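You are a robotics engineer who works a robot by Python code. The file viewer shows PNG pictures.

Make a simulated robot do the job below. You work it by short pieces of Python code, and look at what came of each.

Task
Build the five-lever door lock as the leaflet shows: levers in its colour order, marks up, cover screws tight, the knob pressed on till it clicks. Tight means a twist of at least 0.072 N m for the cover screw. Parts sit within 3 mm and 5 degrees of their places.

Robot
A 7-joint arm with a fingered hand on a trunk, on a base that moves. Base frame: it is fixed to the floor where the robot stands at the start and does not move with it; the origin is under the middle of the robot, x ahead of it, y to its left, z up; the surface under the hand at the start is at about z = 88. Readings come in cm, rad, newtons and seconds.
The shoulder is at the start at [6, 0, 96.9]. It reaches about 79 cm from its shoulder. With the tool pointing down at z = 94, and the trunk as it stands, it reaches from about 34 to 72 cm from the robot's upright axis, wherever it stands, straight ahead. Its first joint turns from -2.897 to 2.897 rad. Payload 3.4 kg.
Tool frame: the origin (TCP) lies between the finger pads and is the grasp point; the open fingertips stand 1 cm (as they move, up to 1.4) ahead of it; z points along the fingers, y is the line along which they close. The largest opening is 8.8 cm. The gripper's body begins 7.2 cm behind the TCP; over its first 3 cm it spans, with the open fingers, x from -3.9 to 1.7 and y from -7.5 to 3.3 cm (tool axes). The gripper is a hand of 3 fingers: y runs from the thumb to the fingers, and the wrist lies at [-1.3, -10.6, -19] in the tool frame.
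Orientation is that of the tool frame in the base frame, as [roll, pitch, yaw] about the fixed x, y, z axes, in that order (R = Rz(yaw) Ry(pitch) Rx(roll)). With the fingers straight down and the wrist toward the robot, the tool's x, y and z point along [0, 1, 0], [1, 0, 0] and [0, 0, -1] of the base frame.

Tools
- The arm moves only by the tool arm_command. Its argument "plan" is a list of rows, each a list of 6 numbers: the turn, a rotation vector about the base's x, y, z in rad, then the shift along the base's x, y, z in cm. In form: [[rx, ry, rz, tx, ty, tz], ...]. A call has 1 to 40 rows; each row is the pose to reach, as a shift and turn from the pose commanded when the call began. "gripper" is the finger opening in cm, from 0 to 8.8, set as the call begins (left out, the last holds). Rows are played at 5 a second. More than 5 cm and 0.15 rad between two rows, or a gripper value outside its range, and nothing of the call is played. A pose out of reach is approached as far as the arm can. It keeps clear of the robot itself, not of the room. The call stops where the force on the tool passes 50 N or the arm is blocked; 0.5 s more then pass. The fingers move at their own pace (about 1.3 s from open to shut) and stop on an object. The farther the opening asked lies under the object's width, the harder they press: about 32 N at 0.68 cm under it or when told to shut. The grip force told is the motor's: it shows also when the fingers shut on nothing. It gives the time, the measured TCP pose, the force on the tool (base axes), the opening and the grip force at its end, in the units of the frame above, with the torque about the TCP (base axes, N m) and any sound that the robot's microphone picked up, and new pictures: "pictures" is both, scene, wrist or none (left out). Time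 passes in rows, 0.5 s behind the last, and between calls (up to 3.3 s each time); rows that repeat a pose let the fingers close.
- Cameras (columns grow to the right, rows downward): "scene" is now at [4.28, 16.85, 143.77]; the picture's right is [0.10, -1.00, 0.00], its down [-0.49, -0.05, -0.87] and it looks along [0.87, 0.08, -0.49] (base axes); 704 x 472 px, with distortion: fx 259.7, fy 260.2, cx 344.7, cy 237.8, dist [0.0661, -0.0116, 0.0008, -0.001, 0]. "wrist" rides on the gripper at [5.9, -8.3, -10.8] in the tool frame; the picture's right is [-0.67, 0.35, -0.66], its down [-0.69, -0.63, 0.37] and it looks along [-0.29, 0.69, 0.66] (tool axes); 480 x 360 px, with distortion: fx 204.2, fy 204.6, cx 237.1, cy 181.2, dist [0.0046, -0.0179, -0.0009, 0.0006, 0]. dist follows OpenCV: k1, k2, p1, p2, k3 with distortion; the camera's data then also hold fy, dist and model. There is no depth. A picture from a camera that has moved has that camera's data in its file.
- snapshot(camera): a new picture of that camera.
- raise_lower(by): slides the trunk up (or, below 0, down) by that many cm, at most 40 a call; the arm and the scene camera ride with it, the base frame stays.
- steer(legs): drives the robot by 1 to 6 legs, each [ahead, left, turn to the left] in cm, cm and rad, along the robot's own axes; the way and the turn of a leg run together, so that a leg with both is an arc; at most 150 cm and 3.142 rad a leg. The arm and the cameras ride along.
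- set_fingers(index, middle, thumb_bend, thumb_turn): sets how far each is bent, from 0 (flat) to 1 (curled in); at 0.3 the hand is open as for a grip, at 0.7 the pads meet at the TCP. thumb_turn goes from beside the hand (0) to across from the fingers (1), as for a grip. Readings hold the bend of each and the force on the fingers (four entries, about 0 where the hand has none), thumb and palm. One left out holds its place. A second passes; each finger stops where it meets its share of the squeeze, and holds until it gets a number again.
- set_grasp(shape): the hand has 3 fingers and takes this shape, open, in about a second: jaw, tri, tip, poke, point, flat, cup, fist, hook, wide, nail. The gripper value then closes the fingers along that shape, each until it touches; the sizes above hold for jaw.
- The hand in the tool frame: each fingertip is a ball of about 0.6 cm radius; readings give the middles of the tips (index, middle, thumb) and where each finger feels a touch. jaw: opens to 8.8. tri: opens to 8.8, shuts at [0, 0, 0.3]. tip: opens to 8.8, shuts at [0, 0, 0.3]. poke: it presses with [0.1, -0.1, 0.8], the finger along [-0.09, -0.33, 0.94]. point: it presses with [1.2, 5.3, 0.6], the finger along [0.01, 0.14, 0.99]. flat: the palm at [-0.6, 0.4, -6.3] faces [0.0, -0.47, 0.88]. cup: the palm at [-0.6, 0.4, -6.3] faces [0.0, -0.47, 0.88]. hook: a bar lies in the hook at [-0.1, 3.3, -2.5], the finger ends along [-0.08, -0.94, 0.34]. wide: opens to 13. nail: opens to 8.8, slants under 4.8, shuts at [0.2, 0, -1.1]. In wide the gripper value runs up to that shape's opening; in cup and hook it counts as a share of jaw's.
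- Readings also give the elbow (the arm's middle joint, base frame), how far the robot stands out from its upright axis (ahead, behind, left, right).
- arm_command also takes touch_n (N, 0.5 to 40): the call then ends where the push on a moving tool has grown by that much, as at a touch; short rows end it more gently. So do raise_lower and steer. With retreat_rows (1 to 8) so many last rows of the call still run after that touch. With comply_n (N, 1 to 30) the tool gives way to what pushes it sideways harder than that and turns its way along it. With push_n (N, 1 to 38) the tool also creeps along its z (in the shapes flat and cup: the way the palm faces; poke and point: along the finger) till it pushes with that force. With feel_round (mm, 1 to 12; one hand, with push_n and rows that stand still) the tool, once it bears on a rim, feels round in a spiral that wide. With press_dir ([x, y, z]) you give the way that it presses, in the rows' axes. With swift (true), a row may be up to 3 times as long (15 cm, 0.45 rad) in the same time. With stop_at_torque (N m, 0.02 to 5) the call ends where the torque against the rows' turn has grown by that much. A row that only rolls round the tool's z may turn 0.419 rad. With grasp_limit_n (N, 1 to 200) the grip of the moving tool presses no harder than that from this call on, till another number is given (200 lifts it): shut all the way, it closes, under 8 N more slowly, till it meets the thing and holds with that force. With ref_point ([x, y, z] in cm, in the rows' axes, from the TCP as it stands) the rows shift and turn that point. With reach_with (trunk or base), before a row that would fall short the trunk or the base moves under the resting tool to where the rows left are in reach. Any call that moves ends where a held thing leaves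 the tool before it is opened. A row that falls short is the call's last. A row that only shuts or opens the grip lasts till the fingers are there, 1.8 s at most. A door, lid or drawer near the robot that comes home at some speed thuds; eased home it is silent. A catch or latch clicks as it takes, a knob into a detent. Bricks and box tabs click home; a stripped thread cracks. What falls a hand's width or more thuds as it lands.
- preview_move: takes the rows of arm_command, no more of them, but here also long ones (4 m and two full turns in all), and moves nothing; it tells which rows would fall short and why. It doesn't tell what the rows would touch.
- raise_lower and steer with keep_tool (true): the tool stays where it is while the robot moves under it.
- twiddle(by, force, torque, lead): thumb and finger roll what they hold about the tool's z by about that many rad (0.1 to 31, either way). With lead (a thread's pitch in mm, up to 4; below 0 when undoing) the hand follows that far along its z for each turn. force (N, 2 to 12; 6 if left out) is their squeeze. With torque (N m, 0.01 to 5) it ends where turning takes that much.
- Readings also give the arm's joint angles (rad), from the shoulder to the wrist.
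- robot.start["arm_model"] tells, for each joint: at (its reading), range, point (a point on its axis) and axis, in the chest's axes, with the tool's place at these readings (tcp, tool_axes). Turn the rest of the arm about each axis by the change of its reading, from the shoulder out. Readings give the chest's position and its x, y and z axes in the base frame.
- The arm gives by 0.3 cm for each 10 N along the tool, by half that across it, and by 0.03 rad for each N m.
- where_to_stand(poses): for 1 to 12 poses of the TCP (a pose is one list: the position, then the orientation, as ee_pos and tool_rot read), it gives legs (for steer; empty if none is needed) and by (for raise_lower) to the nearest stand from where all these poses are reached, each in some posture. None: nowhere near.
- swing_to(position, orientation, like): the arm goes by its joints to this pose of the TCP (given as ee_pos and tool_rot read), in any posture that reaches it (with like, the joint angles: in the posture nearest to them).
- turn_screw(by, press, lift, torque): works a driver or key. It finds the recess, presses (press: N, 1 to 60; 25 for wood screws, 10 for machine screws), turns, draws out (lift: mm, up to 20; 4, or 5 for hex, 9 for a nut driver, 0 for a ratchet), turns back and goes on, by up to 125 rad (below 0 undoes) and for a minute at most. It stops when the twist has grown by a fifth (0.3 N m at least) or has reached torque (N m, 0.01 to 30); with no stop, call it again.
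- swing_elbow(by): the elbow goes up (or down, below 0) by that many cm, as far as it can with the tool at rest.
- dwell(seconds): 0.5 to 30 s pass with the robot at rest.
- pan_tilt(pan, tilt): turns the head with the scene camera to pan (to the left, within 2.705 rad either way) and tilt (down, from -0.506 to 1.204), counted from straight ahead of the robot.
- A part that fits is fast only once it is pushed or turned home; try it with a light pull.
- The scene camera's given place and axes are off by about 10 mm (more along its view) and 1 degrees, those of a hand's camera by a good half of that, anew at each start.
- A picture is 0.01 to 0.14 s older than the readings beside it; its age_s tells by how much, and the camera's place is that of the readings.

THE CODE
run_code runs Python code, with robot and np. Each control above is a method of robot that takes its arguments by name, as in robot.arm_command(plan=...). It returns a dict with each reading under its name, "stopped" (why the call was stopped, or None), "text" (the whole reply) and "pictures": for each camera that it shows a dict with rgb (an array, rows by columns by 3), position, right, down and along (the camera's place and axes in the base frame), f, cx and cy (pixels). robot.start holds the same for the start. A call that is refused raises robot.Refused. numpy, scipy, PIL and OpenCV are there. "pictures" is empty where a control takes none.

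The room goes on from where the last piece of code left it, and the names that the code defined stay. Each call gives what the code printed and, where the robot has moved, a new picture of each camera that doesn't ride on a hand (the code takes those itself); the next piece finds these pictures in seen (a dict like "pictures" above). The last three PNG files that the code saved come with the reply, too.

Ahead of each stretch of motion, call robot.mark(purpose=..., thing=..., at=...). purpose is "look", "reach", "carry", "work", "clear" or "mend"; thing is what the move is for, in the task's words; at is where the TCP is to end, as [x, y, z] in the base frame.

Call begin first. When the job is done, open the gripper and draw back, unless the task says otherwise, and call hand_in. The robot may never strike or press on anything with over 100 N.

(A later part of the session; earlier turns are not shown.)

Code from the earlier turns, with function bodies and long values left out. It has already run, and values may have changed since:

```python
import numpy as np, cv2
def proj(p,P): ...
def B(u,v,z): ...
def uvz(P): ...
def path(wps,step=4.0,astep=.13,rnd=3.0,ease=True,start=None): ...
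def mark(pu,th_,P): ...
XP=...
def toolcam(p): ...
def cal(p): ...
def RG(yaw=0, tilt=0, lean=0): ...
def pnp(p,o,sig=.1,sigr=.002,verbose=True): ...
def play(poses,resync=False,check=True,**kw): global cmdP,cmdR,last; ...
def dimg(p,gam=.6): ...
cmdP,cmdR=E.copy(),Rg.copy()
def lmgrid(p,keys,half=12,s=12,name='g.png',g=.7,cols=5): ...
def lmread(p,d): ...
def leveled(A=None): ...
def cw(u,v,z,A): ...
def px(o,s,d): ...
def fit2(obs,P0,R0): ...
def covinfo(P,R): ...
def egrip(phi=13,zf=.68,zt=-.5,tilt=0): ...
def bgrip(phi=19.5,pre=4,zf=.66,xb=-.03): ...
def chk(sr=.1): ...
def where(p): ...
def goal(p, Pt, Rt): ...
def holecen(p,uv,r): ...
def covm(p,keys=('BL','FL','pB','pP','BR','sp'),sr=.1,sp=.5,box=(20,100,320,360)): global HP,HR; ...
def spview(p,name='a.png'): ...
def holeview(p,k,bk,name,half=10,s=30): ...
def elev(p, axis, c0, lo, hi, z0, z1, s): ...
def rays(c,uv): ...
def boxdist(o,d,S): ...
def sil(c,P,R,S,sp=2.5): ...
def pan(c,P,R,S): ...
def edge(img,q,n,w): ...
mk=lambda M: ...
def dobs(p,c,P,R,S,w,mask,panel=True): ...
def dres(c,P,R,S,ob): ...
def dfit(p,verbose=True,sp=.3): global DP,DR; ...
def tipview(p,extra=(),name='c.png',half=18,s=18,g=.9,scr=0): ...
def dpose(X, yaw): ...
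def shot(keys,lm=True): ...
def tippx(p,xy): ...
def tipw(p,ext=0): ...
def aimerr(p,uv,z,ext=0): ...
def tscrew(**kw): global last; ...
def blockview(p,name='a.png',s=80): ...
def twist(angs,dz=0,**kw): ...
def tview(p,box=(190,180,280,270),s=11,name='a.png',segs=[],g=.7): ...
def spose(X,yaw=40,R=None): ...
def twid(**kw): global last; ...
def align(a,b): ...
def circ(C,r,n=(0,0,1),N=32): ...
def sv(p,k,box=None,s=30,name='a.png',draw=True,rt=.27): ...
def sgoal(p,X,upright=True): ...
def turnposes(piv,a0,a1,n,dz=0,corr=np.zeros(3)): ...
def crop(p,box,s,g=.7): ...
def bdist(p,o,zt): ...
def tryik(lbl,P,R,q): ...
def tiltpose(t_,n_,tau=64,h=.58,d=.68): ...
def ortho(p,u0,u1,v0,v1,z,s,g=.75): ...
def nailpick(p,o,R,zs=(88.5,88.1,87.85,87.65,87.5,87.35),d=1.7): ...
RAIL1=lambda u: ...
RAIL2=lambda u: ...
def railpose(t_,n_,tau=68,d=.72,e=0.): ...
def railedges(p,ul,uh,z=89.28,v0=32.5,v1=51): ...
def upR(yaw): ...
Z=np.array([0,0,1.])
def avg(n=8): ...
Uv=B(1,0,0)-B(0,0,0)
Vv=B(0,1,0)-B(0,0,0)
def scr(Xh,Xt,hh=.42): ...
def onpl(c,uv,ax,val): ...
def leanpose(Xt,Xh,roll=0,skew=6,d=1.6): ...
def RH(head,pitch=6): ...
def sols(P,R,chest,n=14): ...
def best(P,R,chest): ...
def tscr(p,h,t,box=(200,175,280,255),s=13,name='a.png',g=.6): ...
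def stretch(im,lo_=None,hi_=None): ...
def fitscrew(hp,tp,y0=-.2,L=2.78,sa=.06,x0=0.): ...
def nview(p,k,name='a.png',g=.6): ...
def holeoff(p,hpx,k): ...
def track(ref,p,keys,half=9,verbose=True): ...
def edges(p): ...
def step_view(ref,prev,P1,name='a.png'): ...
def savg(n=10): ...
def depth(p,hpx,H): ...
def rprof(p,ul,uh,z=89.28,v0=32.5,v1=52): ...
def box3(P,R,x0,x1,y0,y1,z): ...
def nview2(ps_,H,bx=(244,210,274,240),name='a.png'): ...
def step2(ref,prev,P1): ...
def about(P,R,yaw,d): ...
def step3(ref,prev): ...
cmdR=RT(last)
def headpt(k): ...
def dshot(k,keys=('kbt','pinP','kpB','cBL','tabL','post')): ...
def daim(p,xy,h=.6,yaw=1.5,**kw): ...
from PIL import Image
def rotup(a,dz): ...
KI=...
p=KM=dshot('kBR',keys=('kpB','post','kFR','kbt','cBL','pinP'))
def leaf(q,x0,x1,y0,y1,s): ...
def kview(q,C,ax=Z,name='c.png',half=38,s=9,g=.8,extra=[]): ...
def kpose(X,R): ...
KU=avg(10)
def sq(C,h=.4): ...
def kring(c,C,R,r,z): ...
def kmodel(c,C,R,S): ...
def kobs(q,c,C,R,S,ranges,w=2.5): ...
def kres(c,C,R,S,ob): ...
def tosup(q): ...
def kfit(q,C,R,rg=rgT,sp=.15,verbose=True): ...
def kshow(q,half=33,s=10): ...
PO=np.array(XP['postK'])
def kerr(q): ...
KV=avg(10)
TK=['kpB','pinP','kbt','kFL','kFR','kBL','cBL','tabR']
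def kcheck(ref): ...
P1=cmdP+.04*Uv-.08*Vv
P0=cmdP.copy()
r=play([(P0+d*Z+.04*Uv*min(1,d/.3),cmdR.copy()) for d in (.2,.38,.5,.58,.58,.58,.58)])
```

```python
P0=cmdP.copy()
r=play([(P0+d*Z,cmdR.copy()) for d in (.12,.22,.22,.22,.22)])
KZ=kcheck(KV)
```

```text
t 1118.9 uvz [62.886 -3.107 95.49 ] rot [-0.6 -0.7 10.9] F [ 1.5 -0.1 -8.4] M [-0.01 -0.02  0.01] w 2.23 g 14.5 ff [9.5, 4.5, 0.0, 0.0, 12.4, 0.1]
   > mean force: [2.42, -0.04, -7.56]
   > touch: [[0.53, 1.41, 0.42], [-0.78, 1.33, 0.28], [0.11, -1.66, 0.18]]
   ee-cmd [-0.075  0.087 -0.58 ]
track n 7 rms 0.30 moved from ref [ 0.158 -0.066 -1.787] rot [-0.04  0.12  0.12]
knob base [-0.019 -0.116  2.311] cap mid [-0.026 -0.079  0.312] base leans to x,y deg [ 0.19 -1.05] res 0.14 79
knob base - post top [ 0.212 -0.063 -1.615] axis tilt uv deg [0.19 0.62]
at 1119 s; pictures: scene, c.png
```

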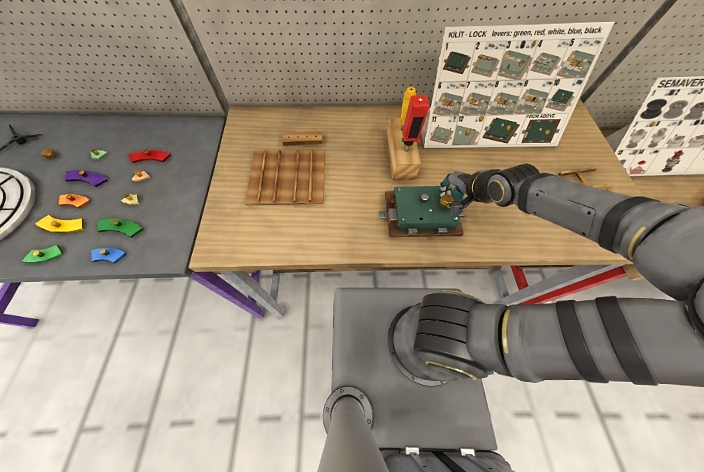

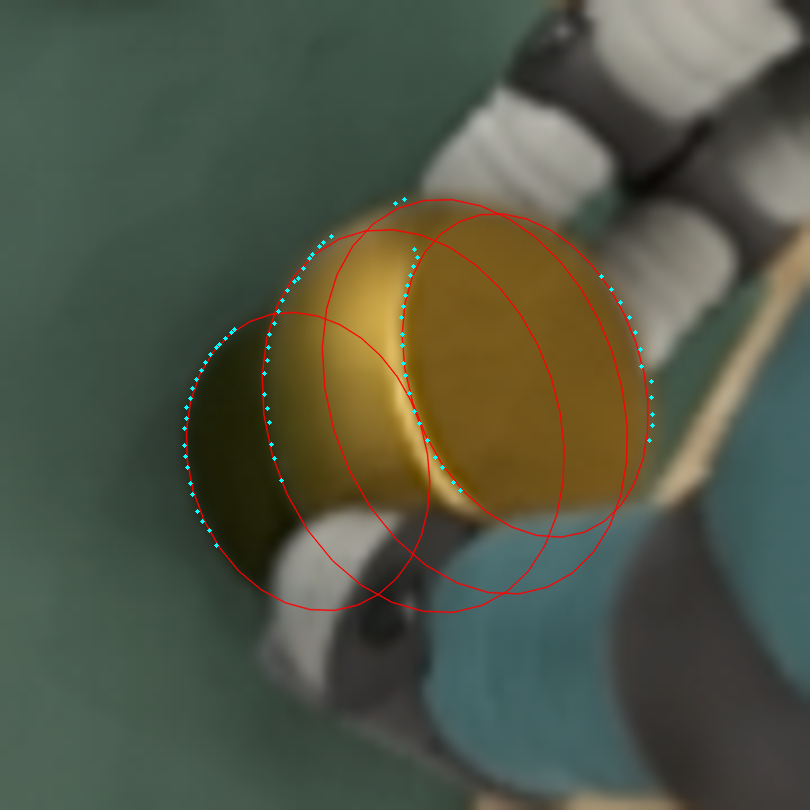

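```python
P0=cmdP-.45*Z
Pe=B(57,-9,110);Re=RG(14)
mark('clear','knob, pressed on',Pe)
ps=[(cmdP-.3*Z,cmdR.copy()),(P0,cmdR.copy())]+path([(P0+4*Z,None),(Pe,Re)],step=3.0,rnd=2,start=(P0,cmdR.copy()))
r=play(ps,gripper=6.5)
LA=avg(10);LA['fix']=((LA['ee']+cmdP)/2,cmdR)
Image.fromarray(dimg(LA)['rgb']).resize((1440,1080),Image.BICUBIC).save('b.png')
s=savg(10);Image.fromarray(s['rgb']).crop((230,60,570,280)).resize((1360,880),Image.BICUBIC).save('a.png')
```

```text
t 1121.4 uvz [ 56.861  -8.655 109.72 ] rot [ 0.2  0.2 14. ] F [0.1 0.1 0.7] M [0.01 0.01 0.04] w 6.67 g 0.1 ff [0.0, 0.1, 0.0, 0.0, 0.0, 0.0]
   ee-cmd [-0.139  0.345 -0.28 ]
at 1121 s; pictures: scene, b.png, a.png
```

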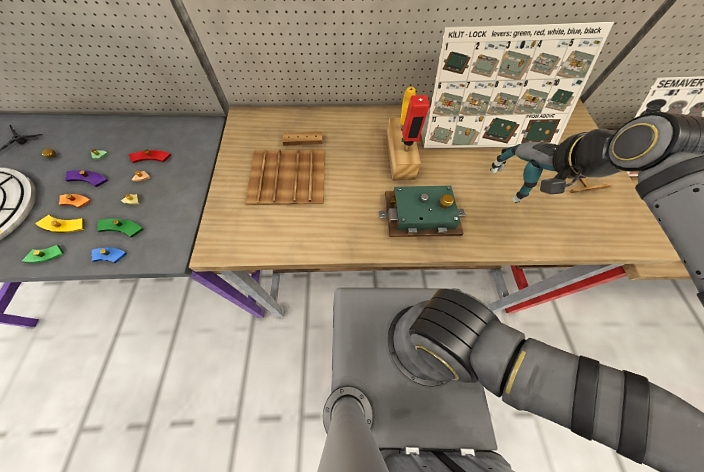

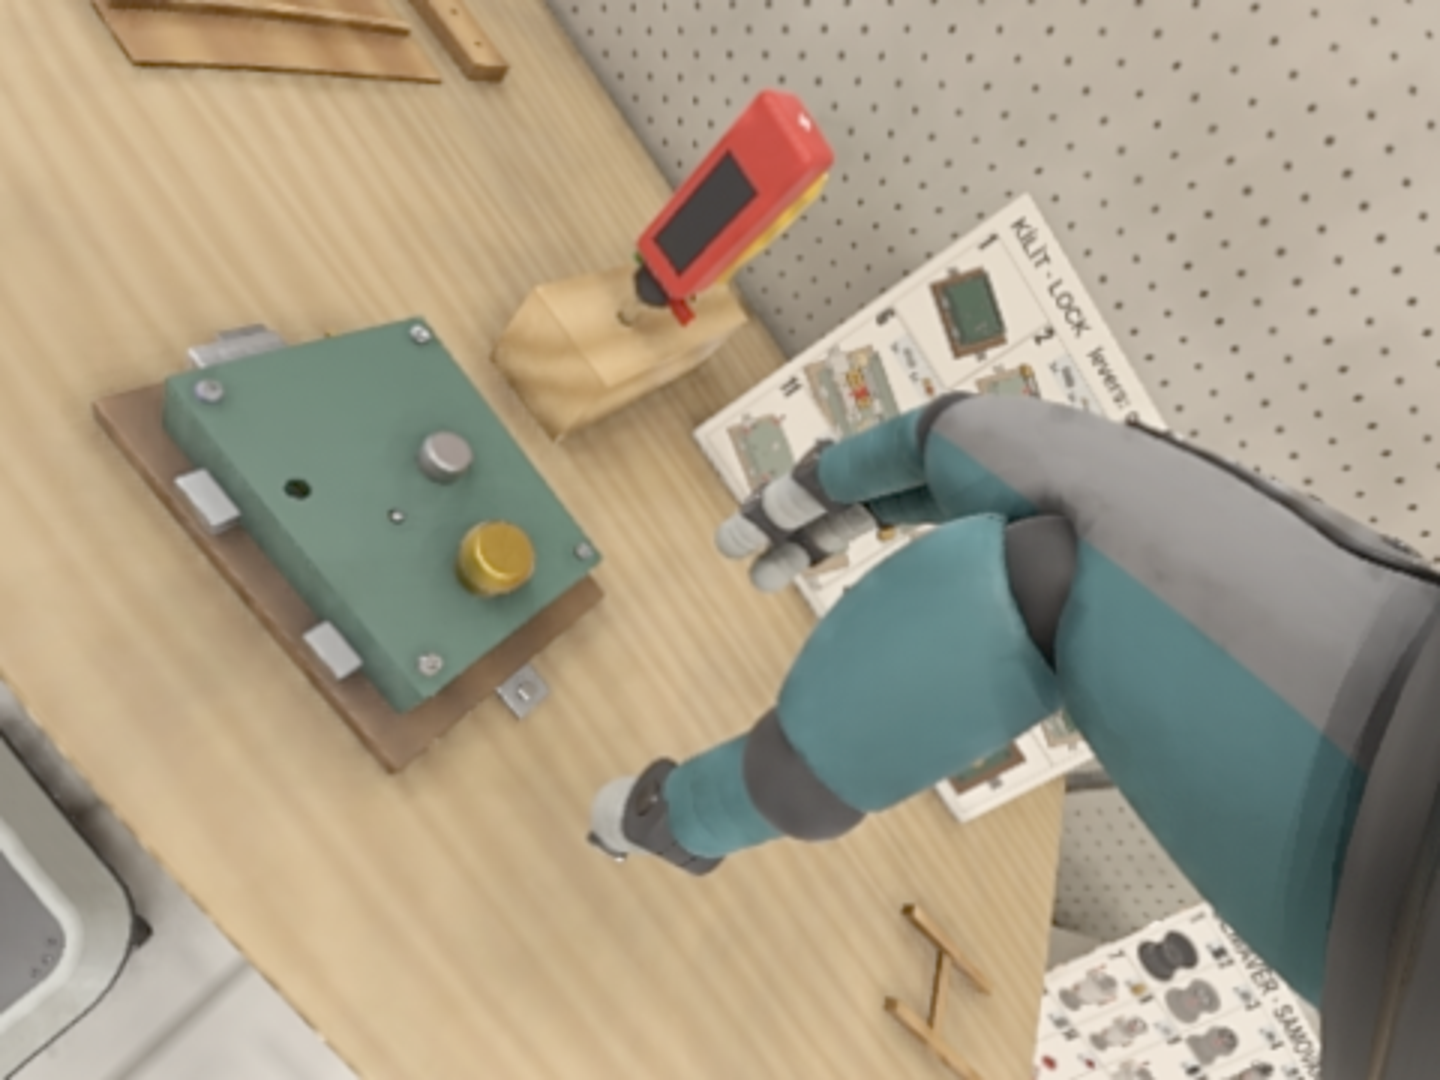

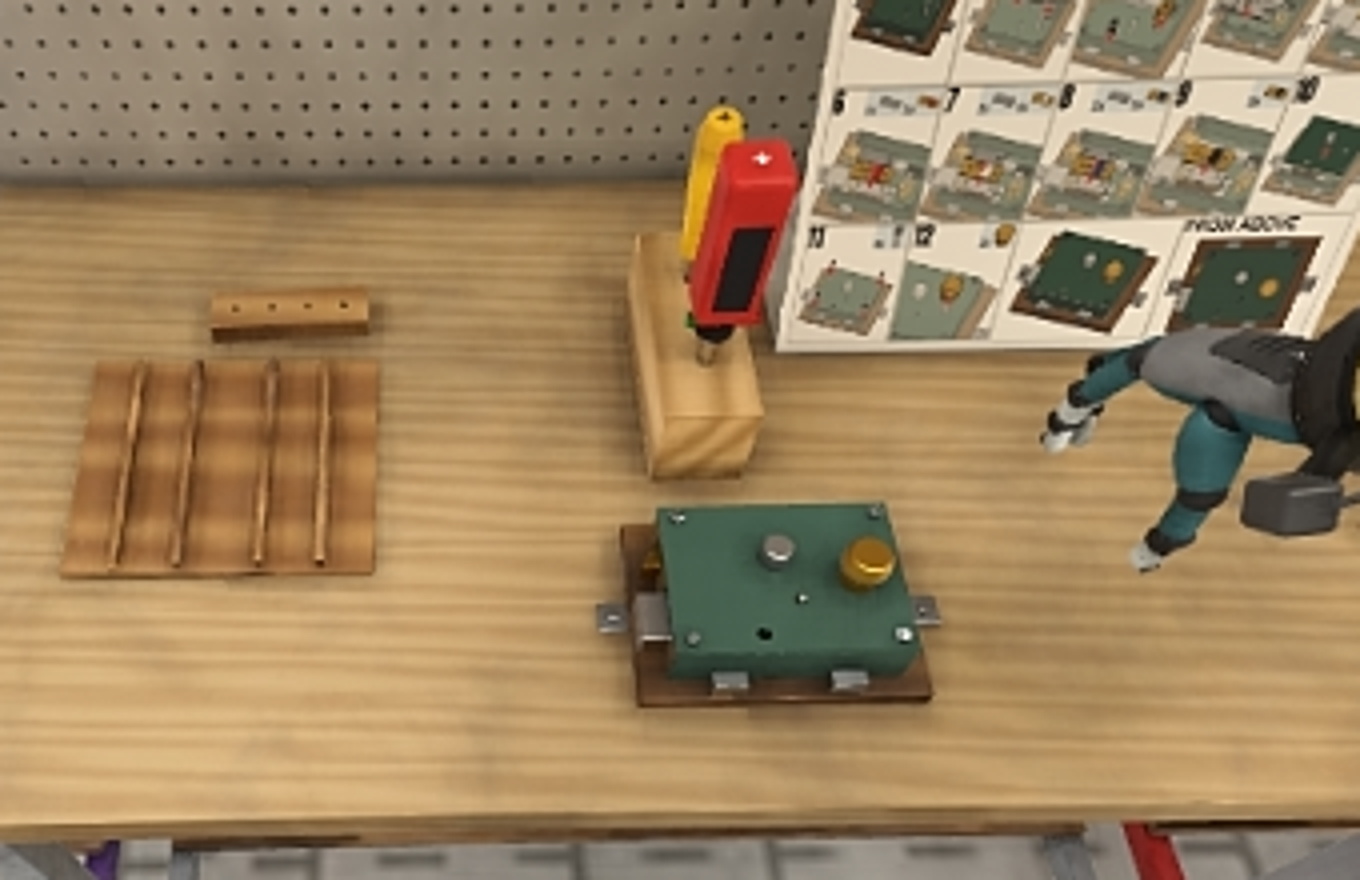

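```python
lmgrid(LA,('kpB','pinP','kbt','cBL','tabR','kFL','kFR','kBL','kBR','post'),cols=5,half=12,s=11)
Image.fromarray(np.hstack([ortho(LA,54,72,-10,14,93.06,28),ortho(KU,54,72,-10,14,93.06,28)])).save('b.png')
print([k for k in robot.start['pictures']])
s0=robot.start['pictures']['scene'];Image.fromarray(s0['rgb']).resize((1408,944),Image.BICUBIC).save('a.png')
```

```text
['scene', 'wrist']
at 1121 s; pictures: g.png, b.png, a.png
```

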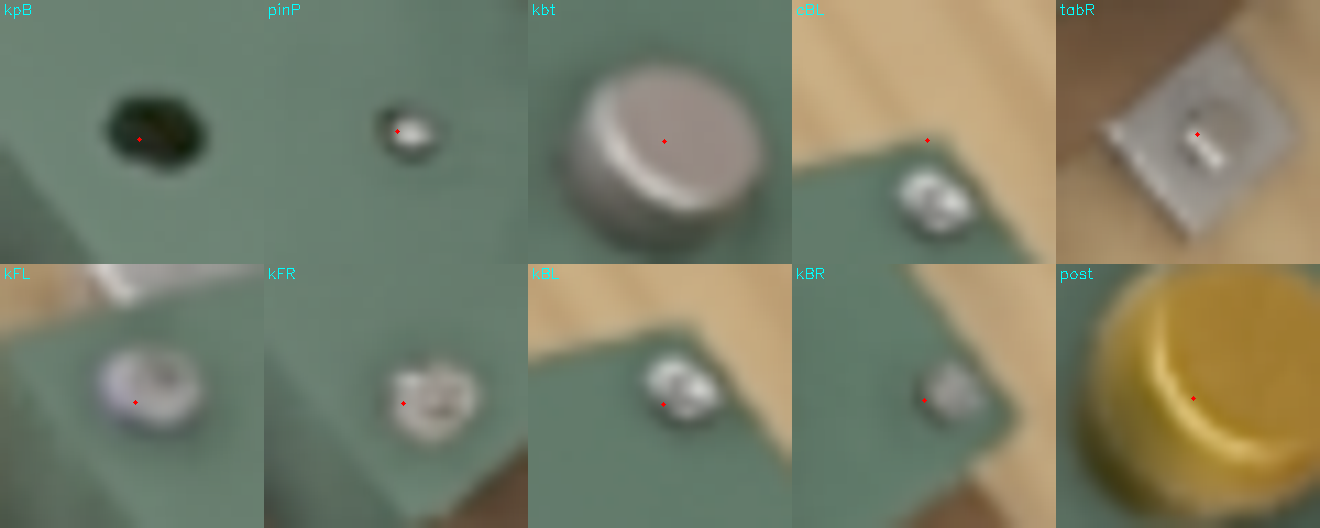

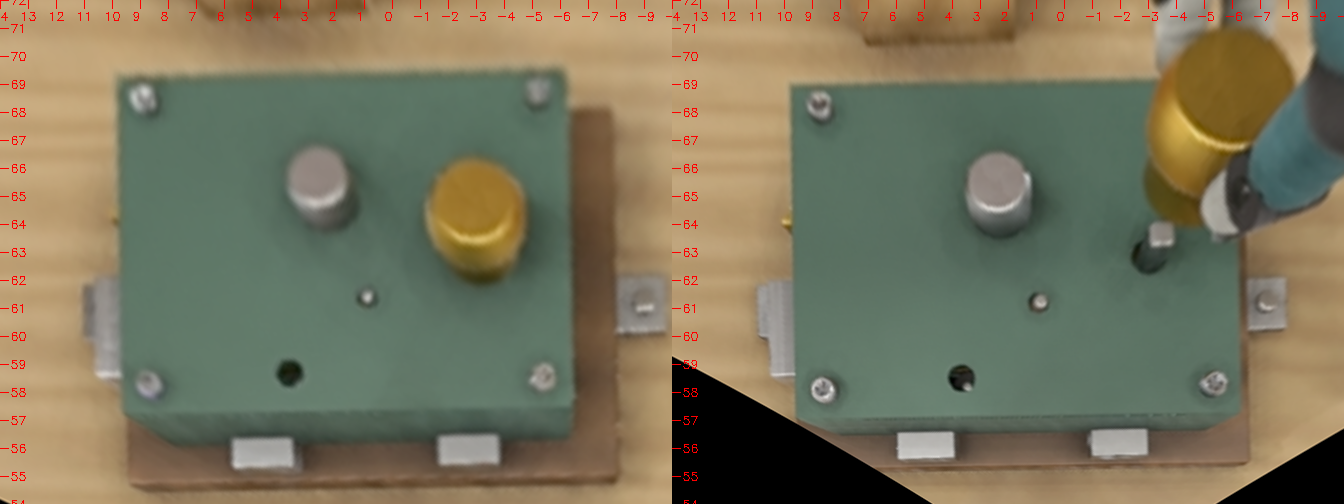

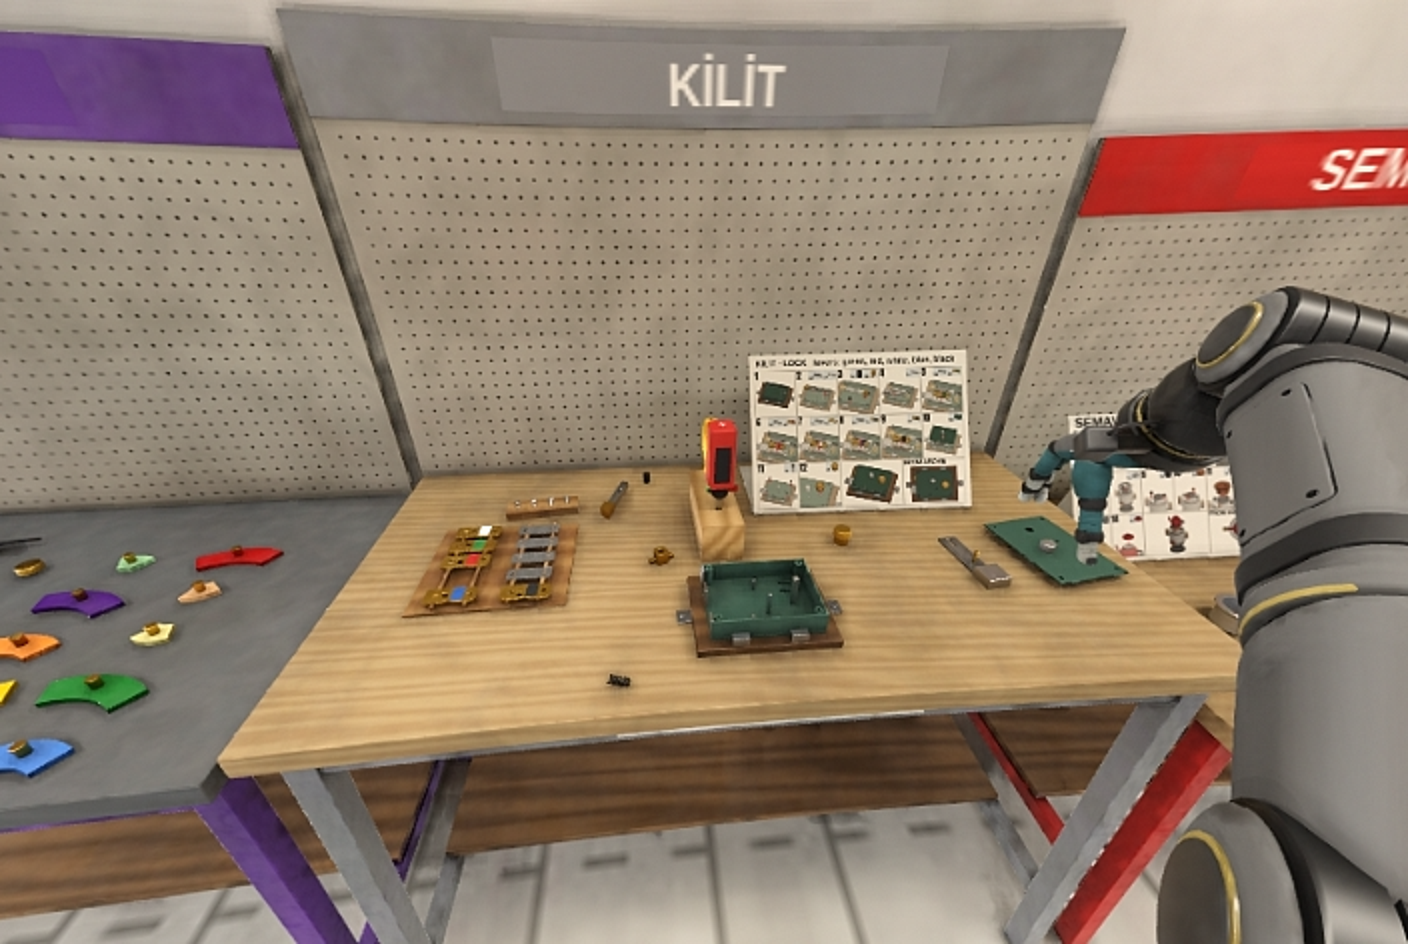

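```python
o=lmread(LA,{'kpB':(157,132),'pinP':(410,131),'kbt':(680,134),'cBL':(938,133),'tabR':(1217,128)})
pnp(LA,o,sig=.25,sigr=.004)
hd=lmread(LA,{'kFL':(155,381),'kFR':(437,400),'kBL':(682,386),'kBR':(952,392)})
c=cal(LA)
for k,uv in hd.items():
    zs=np.arange(92.8,94.4,.01);d=[np.linalg.norm(proj(c,np.array(XP[k])*[1,1,0]+z*Z)-uv) for z in zs];i=np.argmin(d)
    print(k,'head top %.2f'%zs[i],'res %.2f px'%d[i])
Pf,Rf=LA['fix'];C=Rf.T@(PO*[1,1,0]+93.1*Z-Pf);R=Rf.T@np.eye(3)
c_=toolcam(LA);LA['knob']=(C,R);LA['kob']=[]
Image.fromarray(kshow(LA,half=22,s=16)).save('c.png')
```

```text
pnp [ 0.004 -0.15  -0.063] [-0.015  0.032 -0.089] {'kpB': [-0.2, 0.2], 'pinP': [0.3, -0.5], 'kbt': [-0.0, 0.1], 'cBL': [0.1, 0.0], 'tabR': [-0.2, 0.1]}
kFL head top 93.41 res 0.17 px
kFR head top 93.36 res 0.97 px
kBL head top 93.34 res 0.02 px
kBR head top 93.31 res 0.55 px
at 1121 s; pictures: c.png
```

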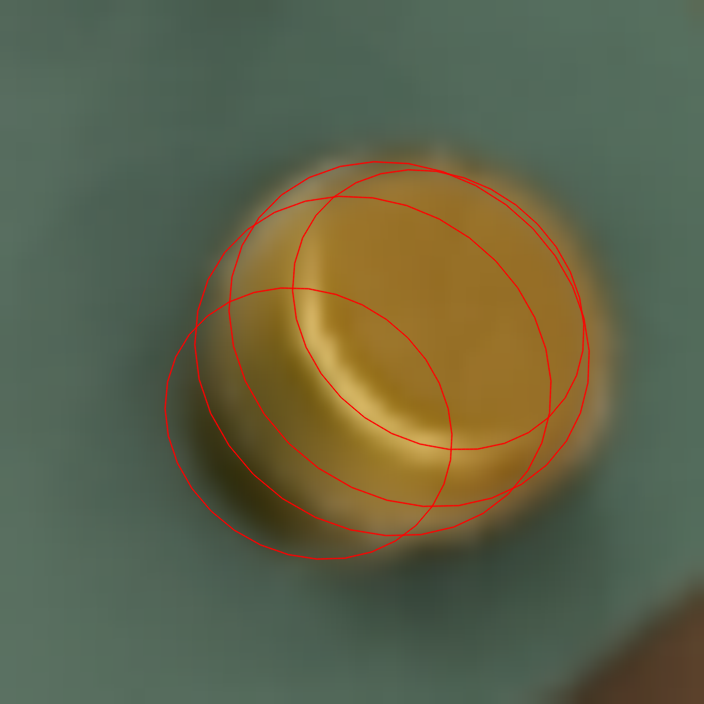

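```python
C,R=kfit(LA,*LA['knob'],rg={'base':[(170,250)],'cap':[(-70,90),(110,250)],'top':[(170,270)]},sp=.1)
Pf,Rf=LA['fix'];print('knob base (final picture)',uvz(Pf+Rf@C),'tilt',np.round(np.degrees(uvz(Rf@R[:,2])[:2]),1))
Pf,Rf=KZ['fix'];print('knob base (held)',uvz(Pf+Rf@KZ['knob'][0]))
Image.fromarray(np.hstack([ortho(q,60.8,64.8,-5.1,-1.1,93.06,110) for q in (KU,KM,KI)])).save('c.png')
```

```text
knob base [ 3.973  7.053 16.419] cap mid [ 3.995  7.14  14.421] base leans to x,y deg [-0.62 -2.49] res 0.21 124
knob base (final picture) [62.694 -3.207 93.231] tilt [2.5 1. ]
knob base (held) [62.915 -3.148 92.972]
at 1121 s; pictures: c.png
```

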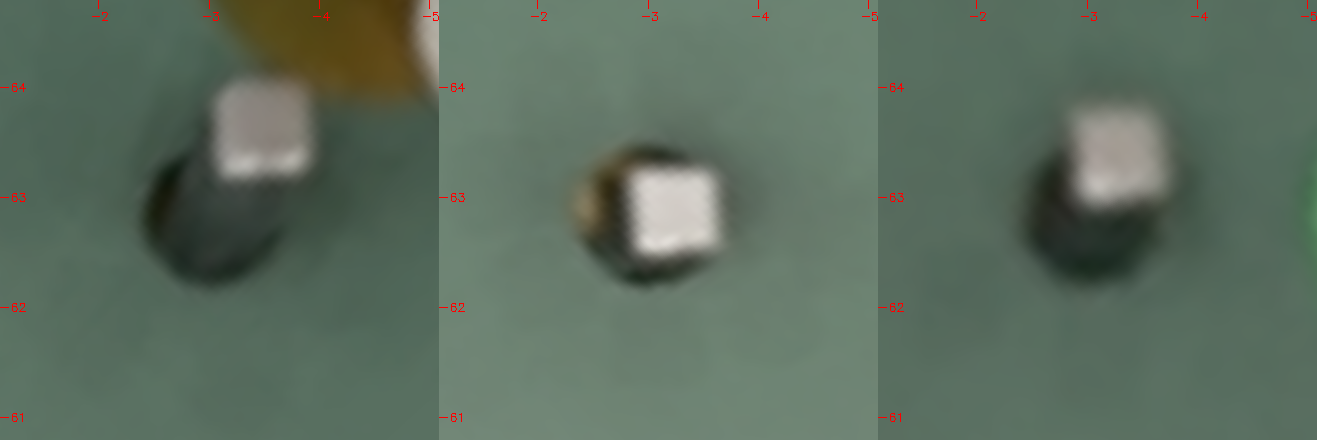

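Request:
hand_in()

```text
Handed in.
```

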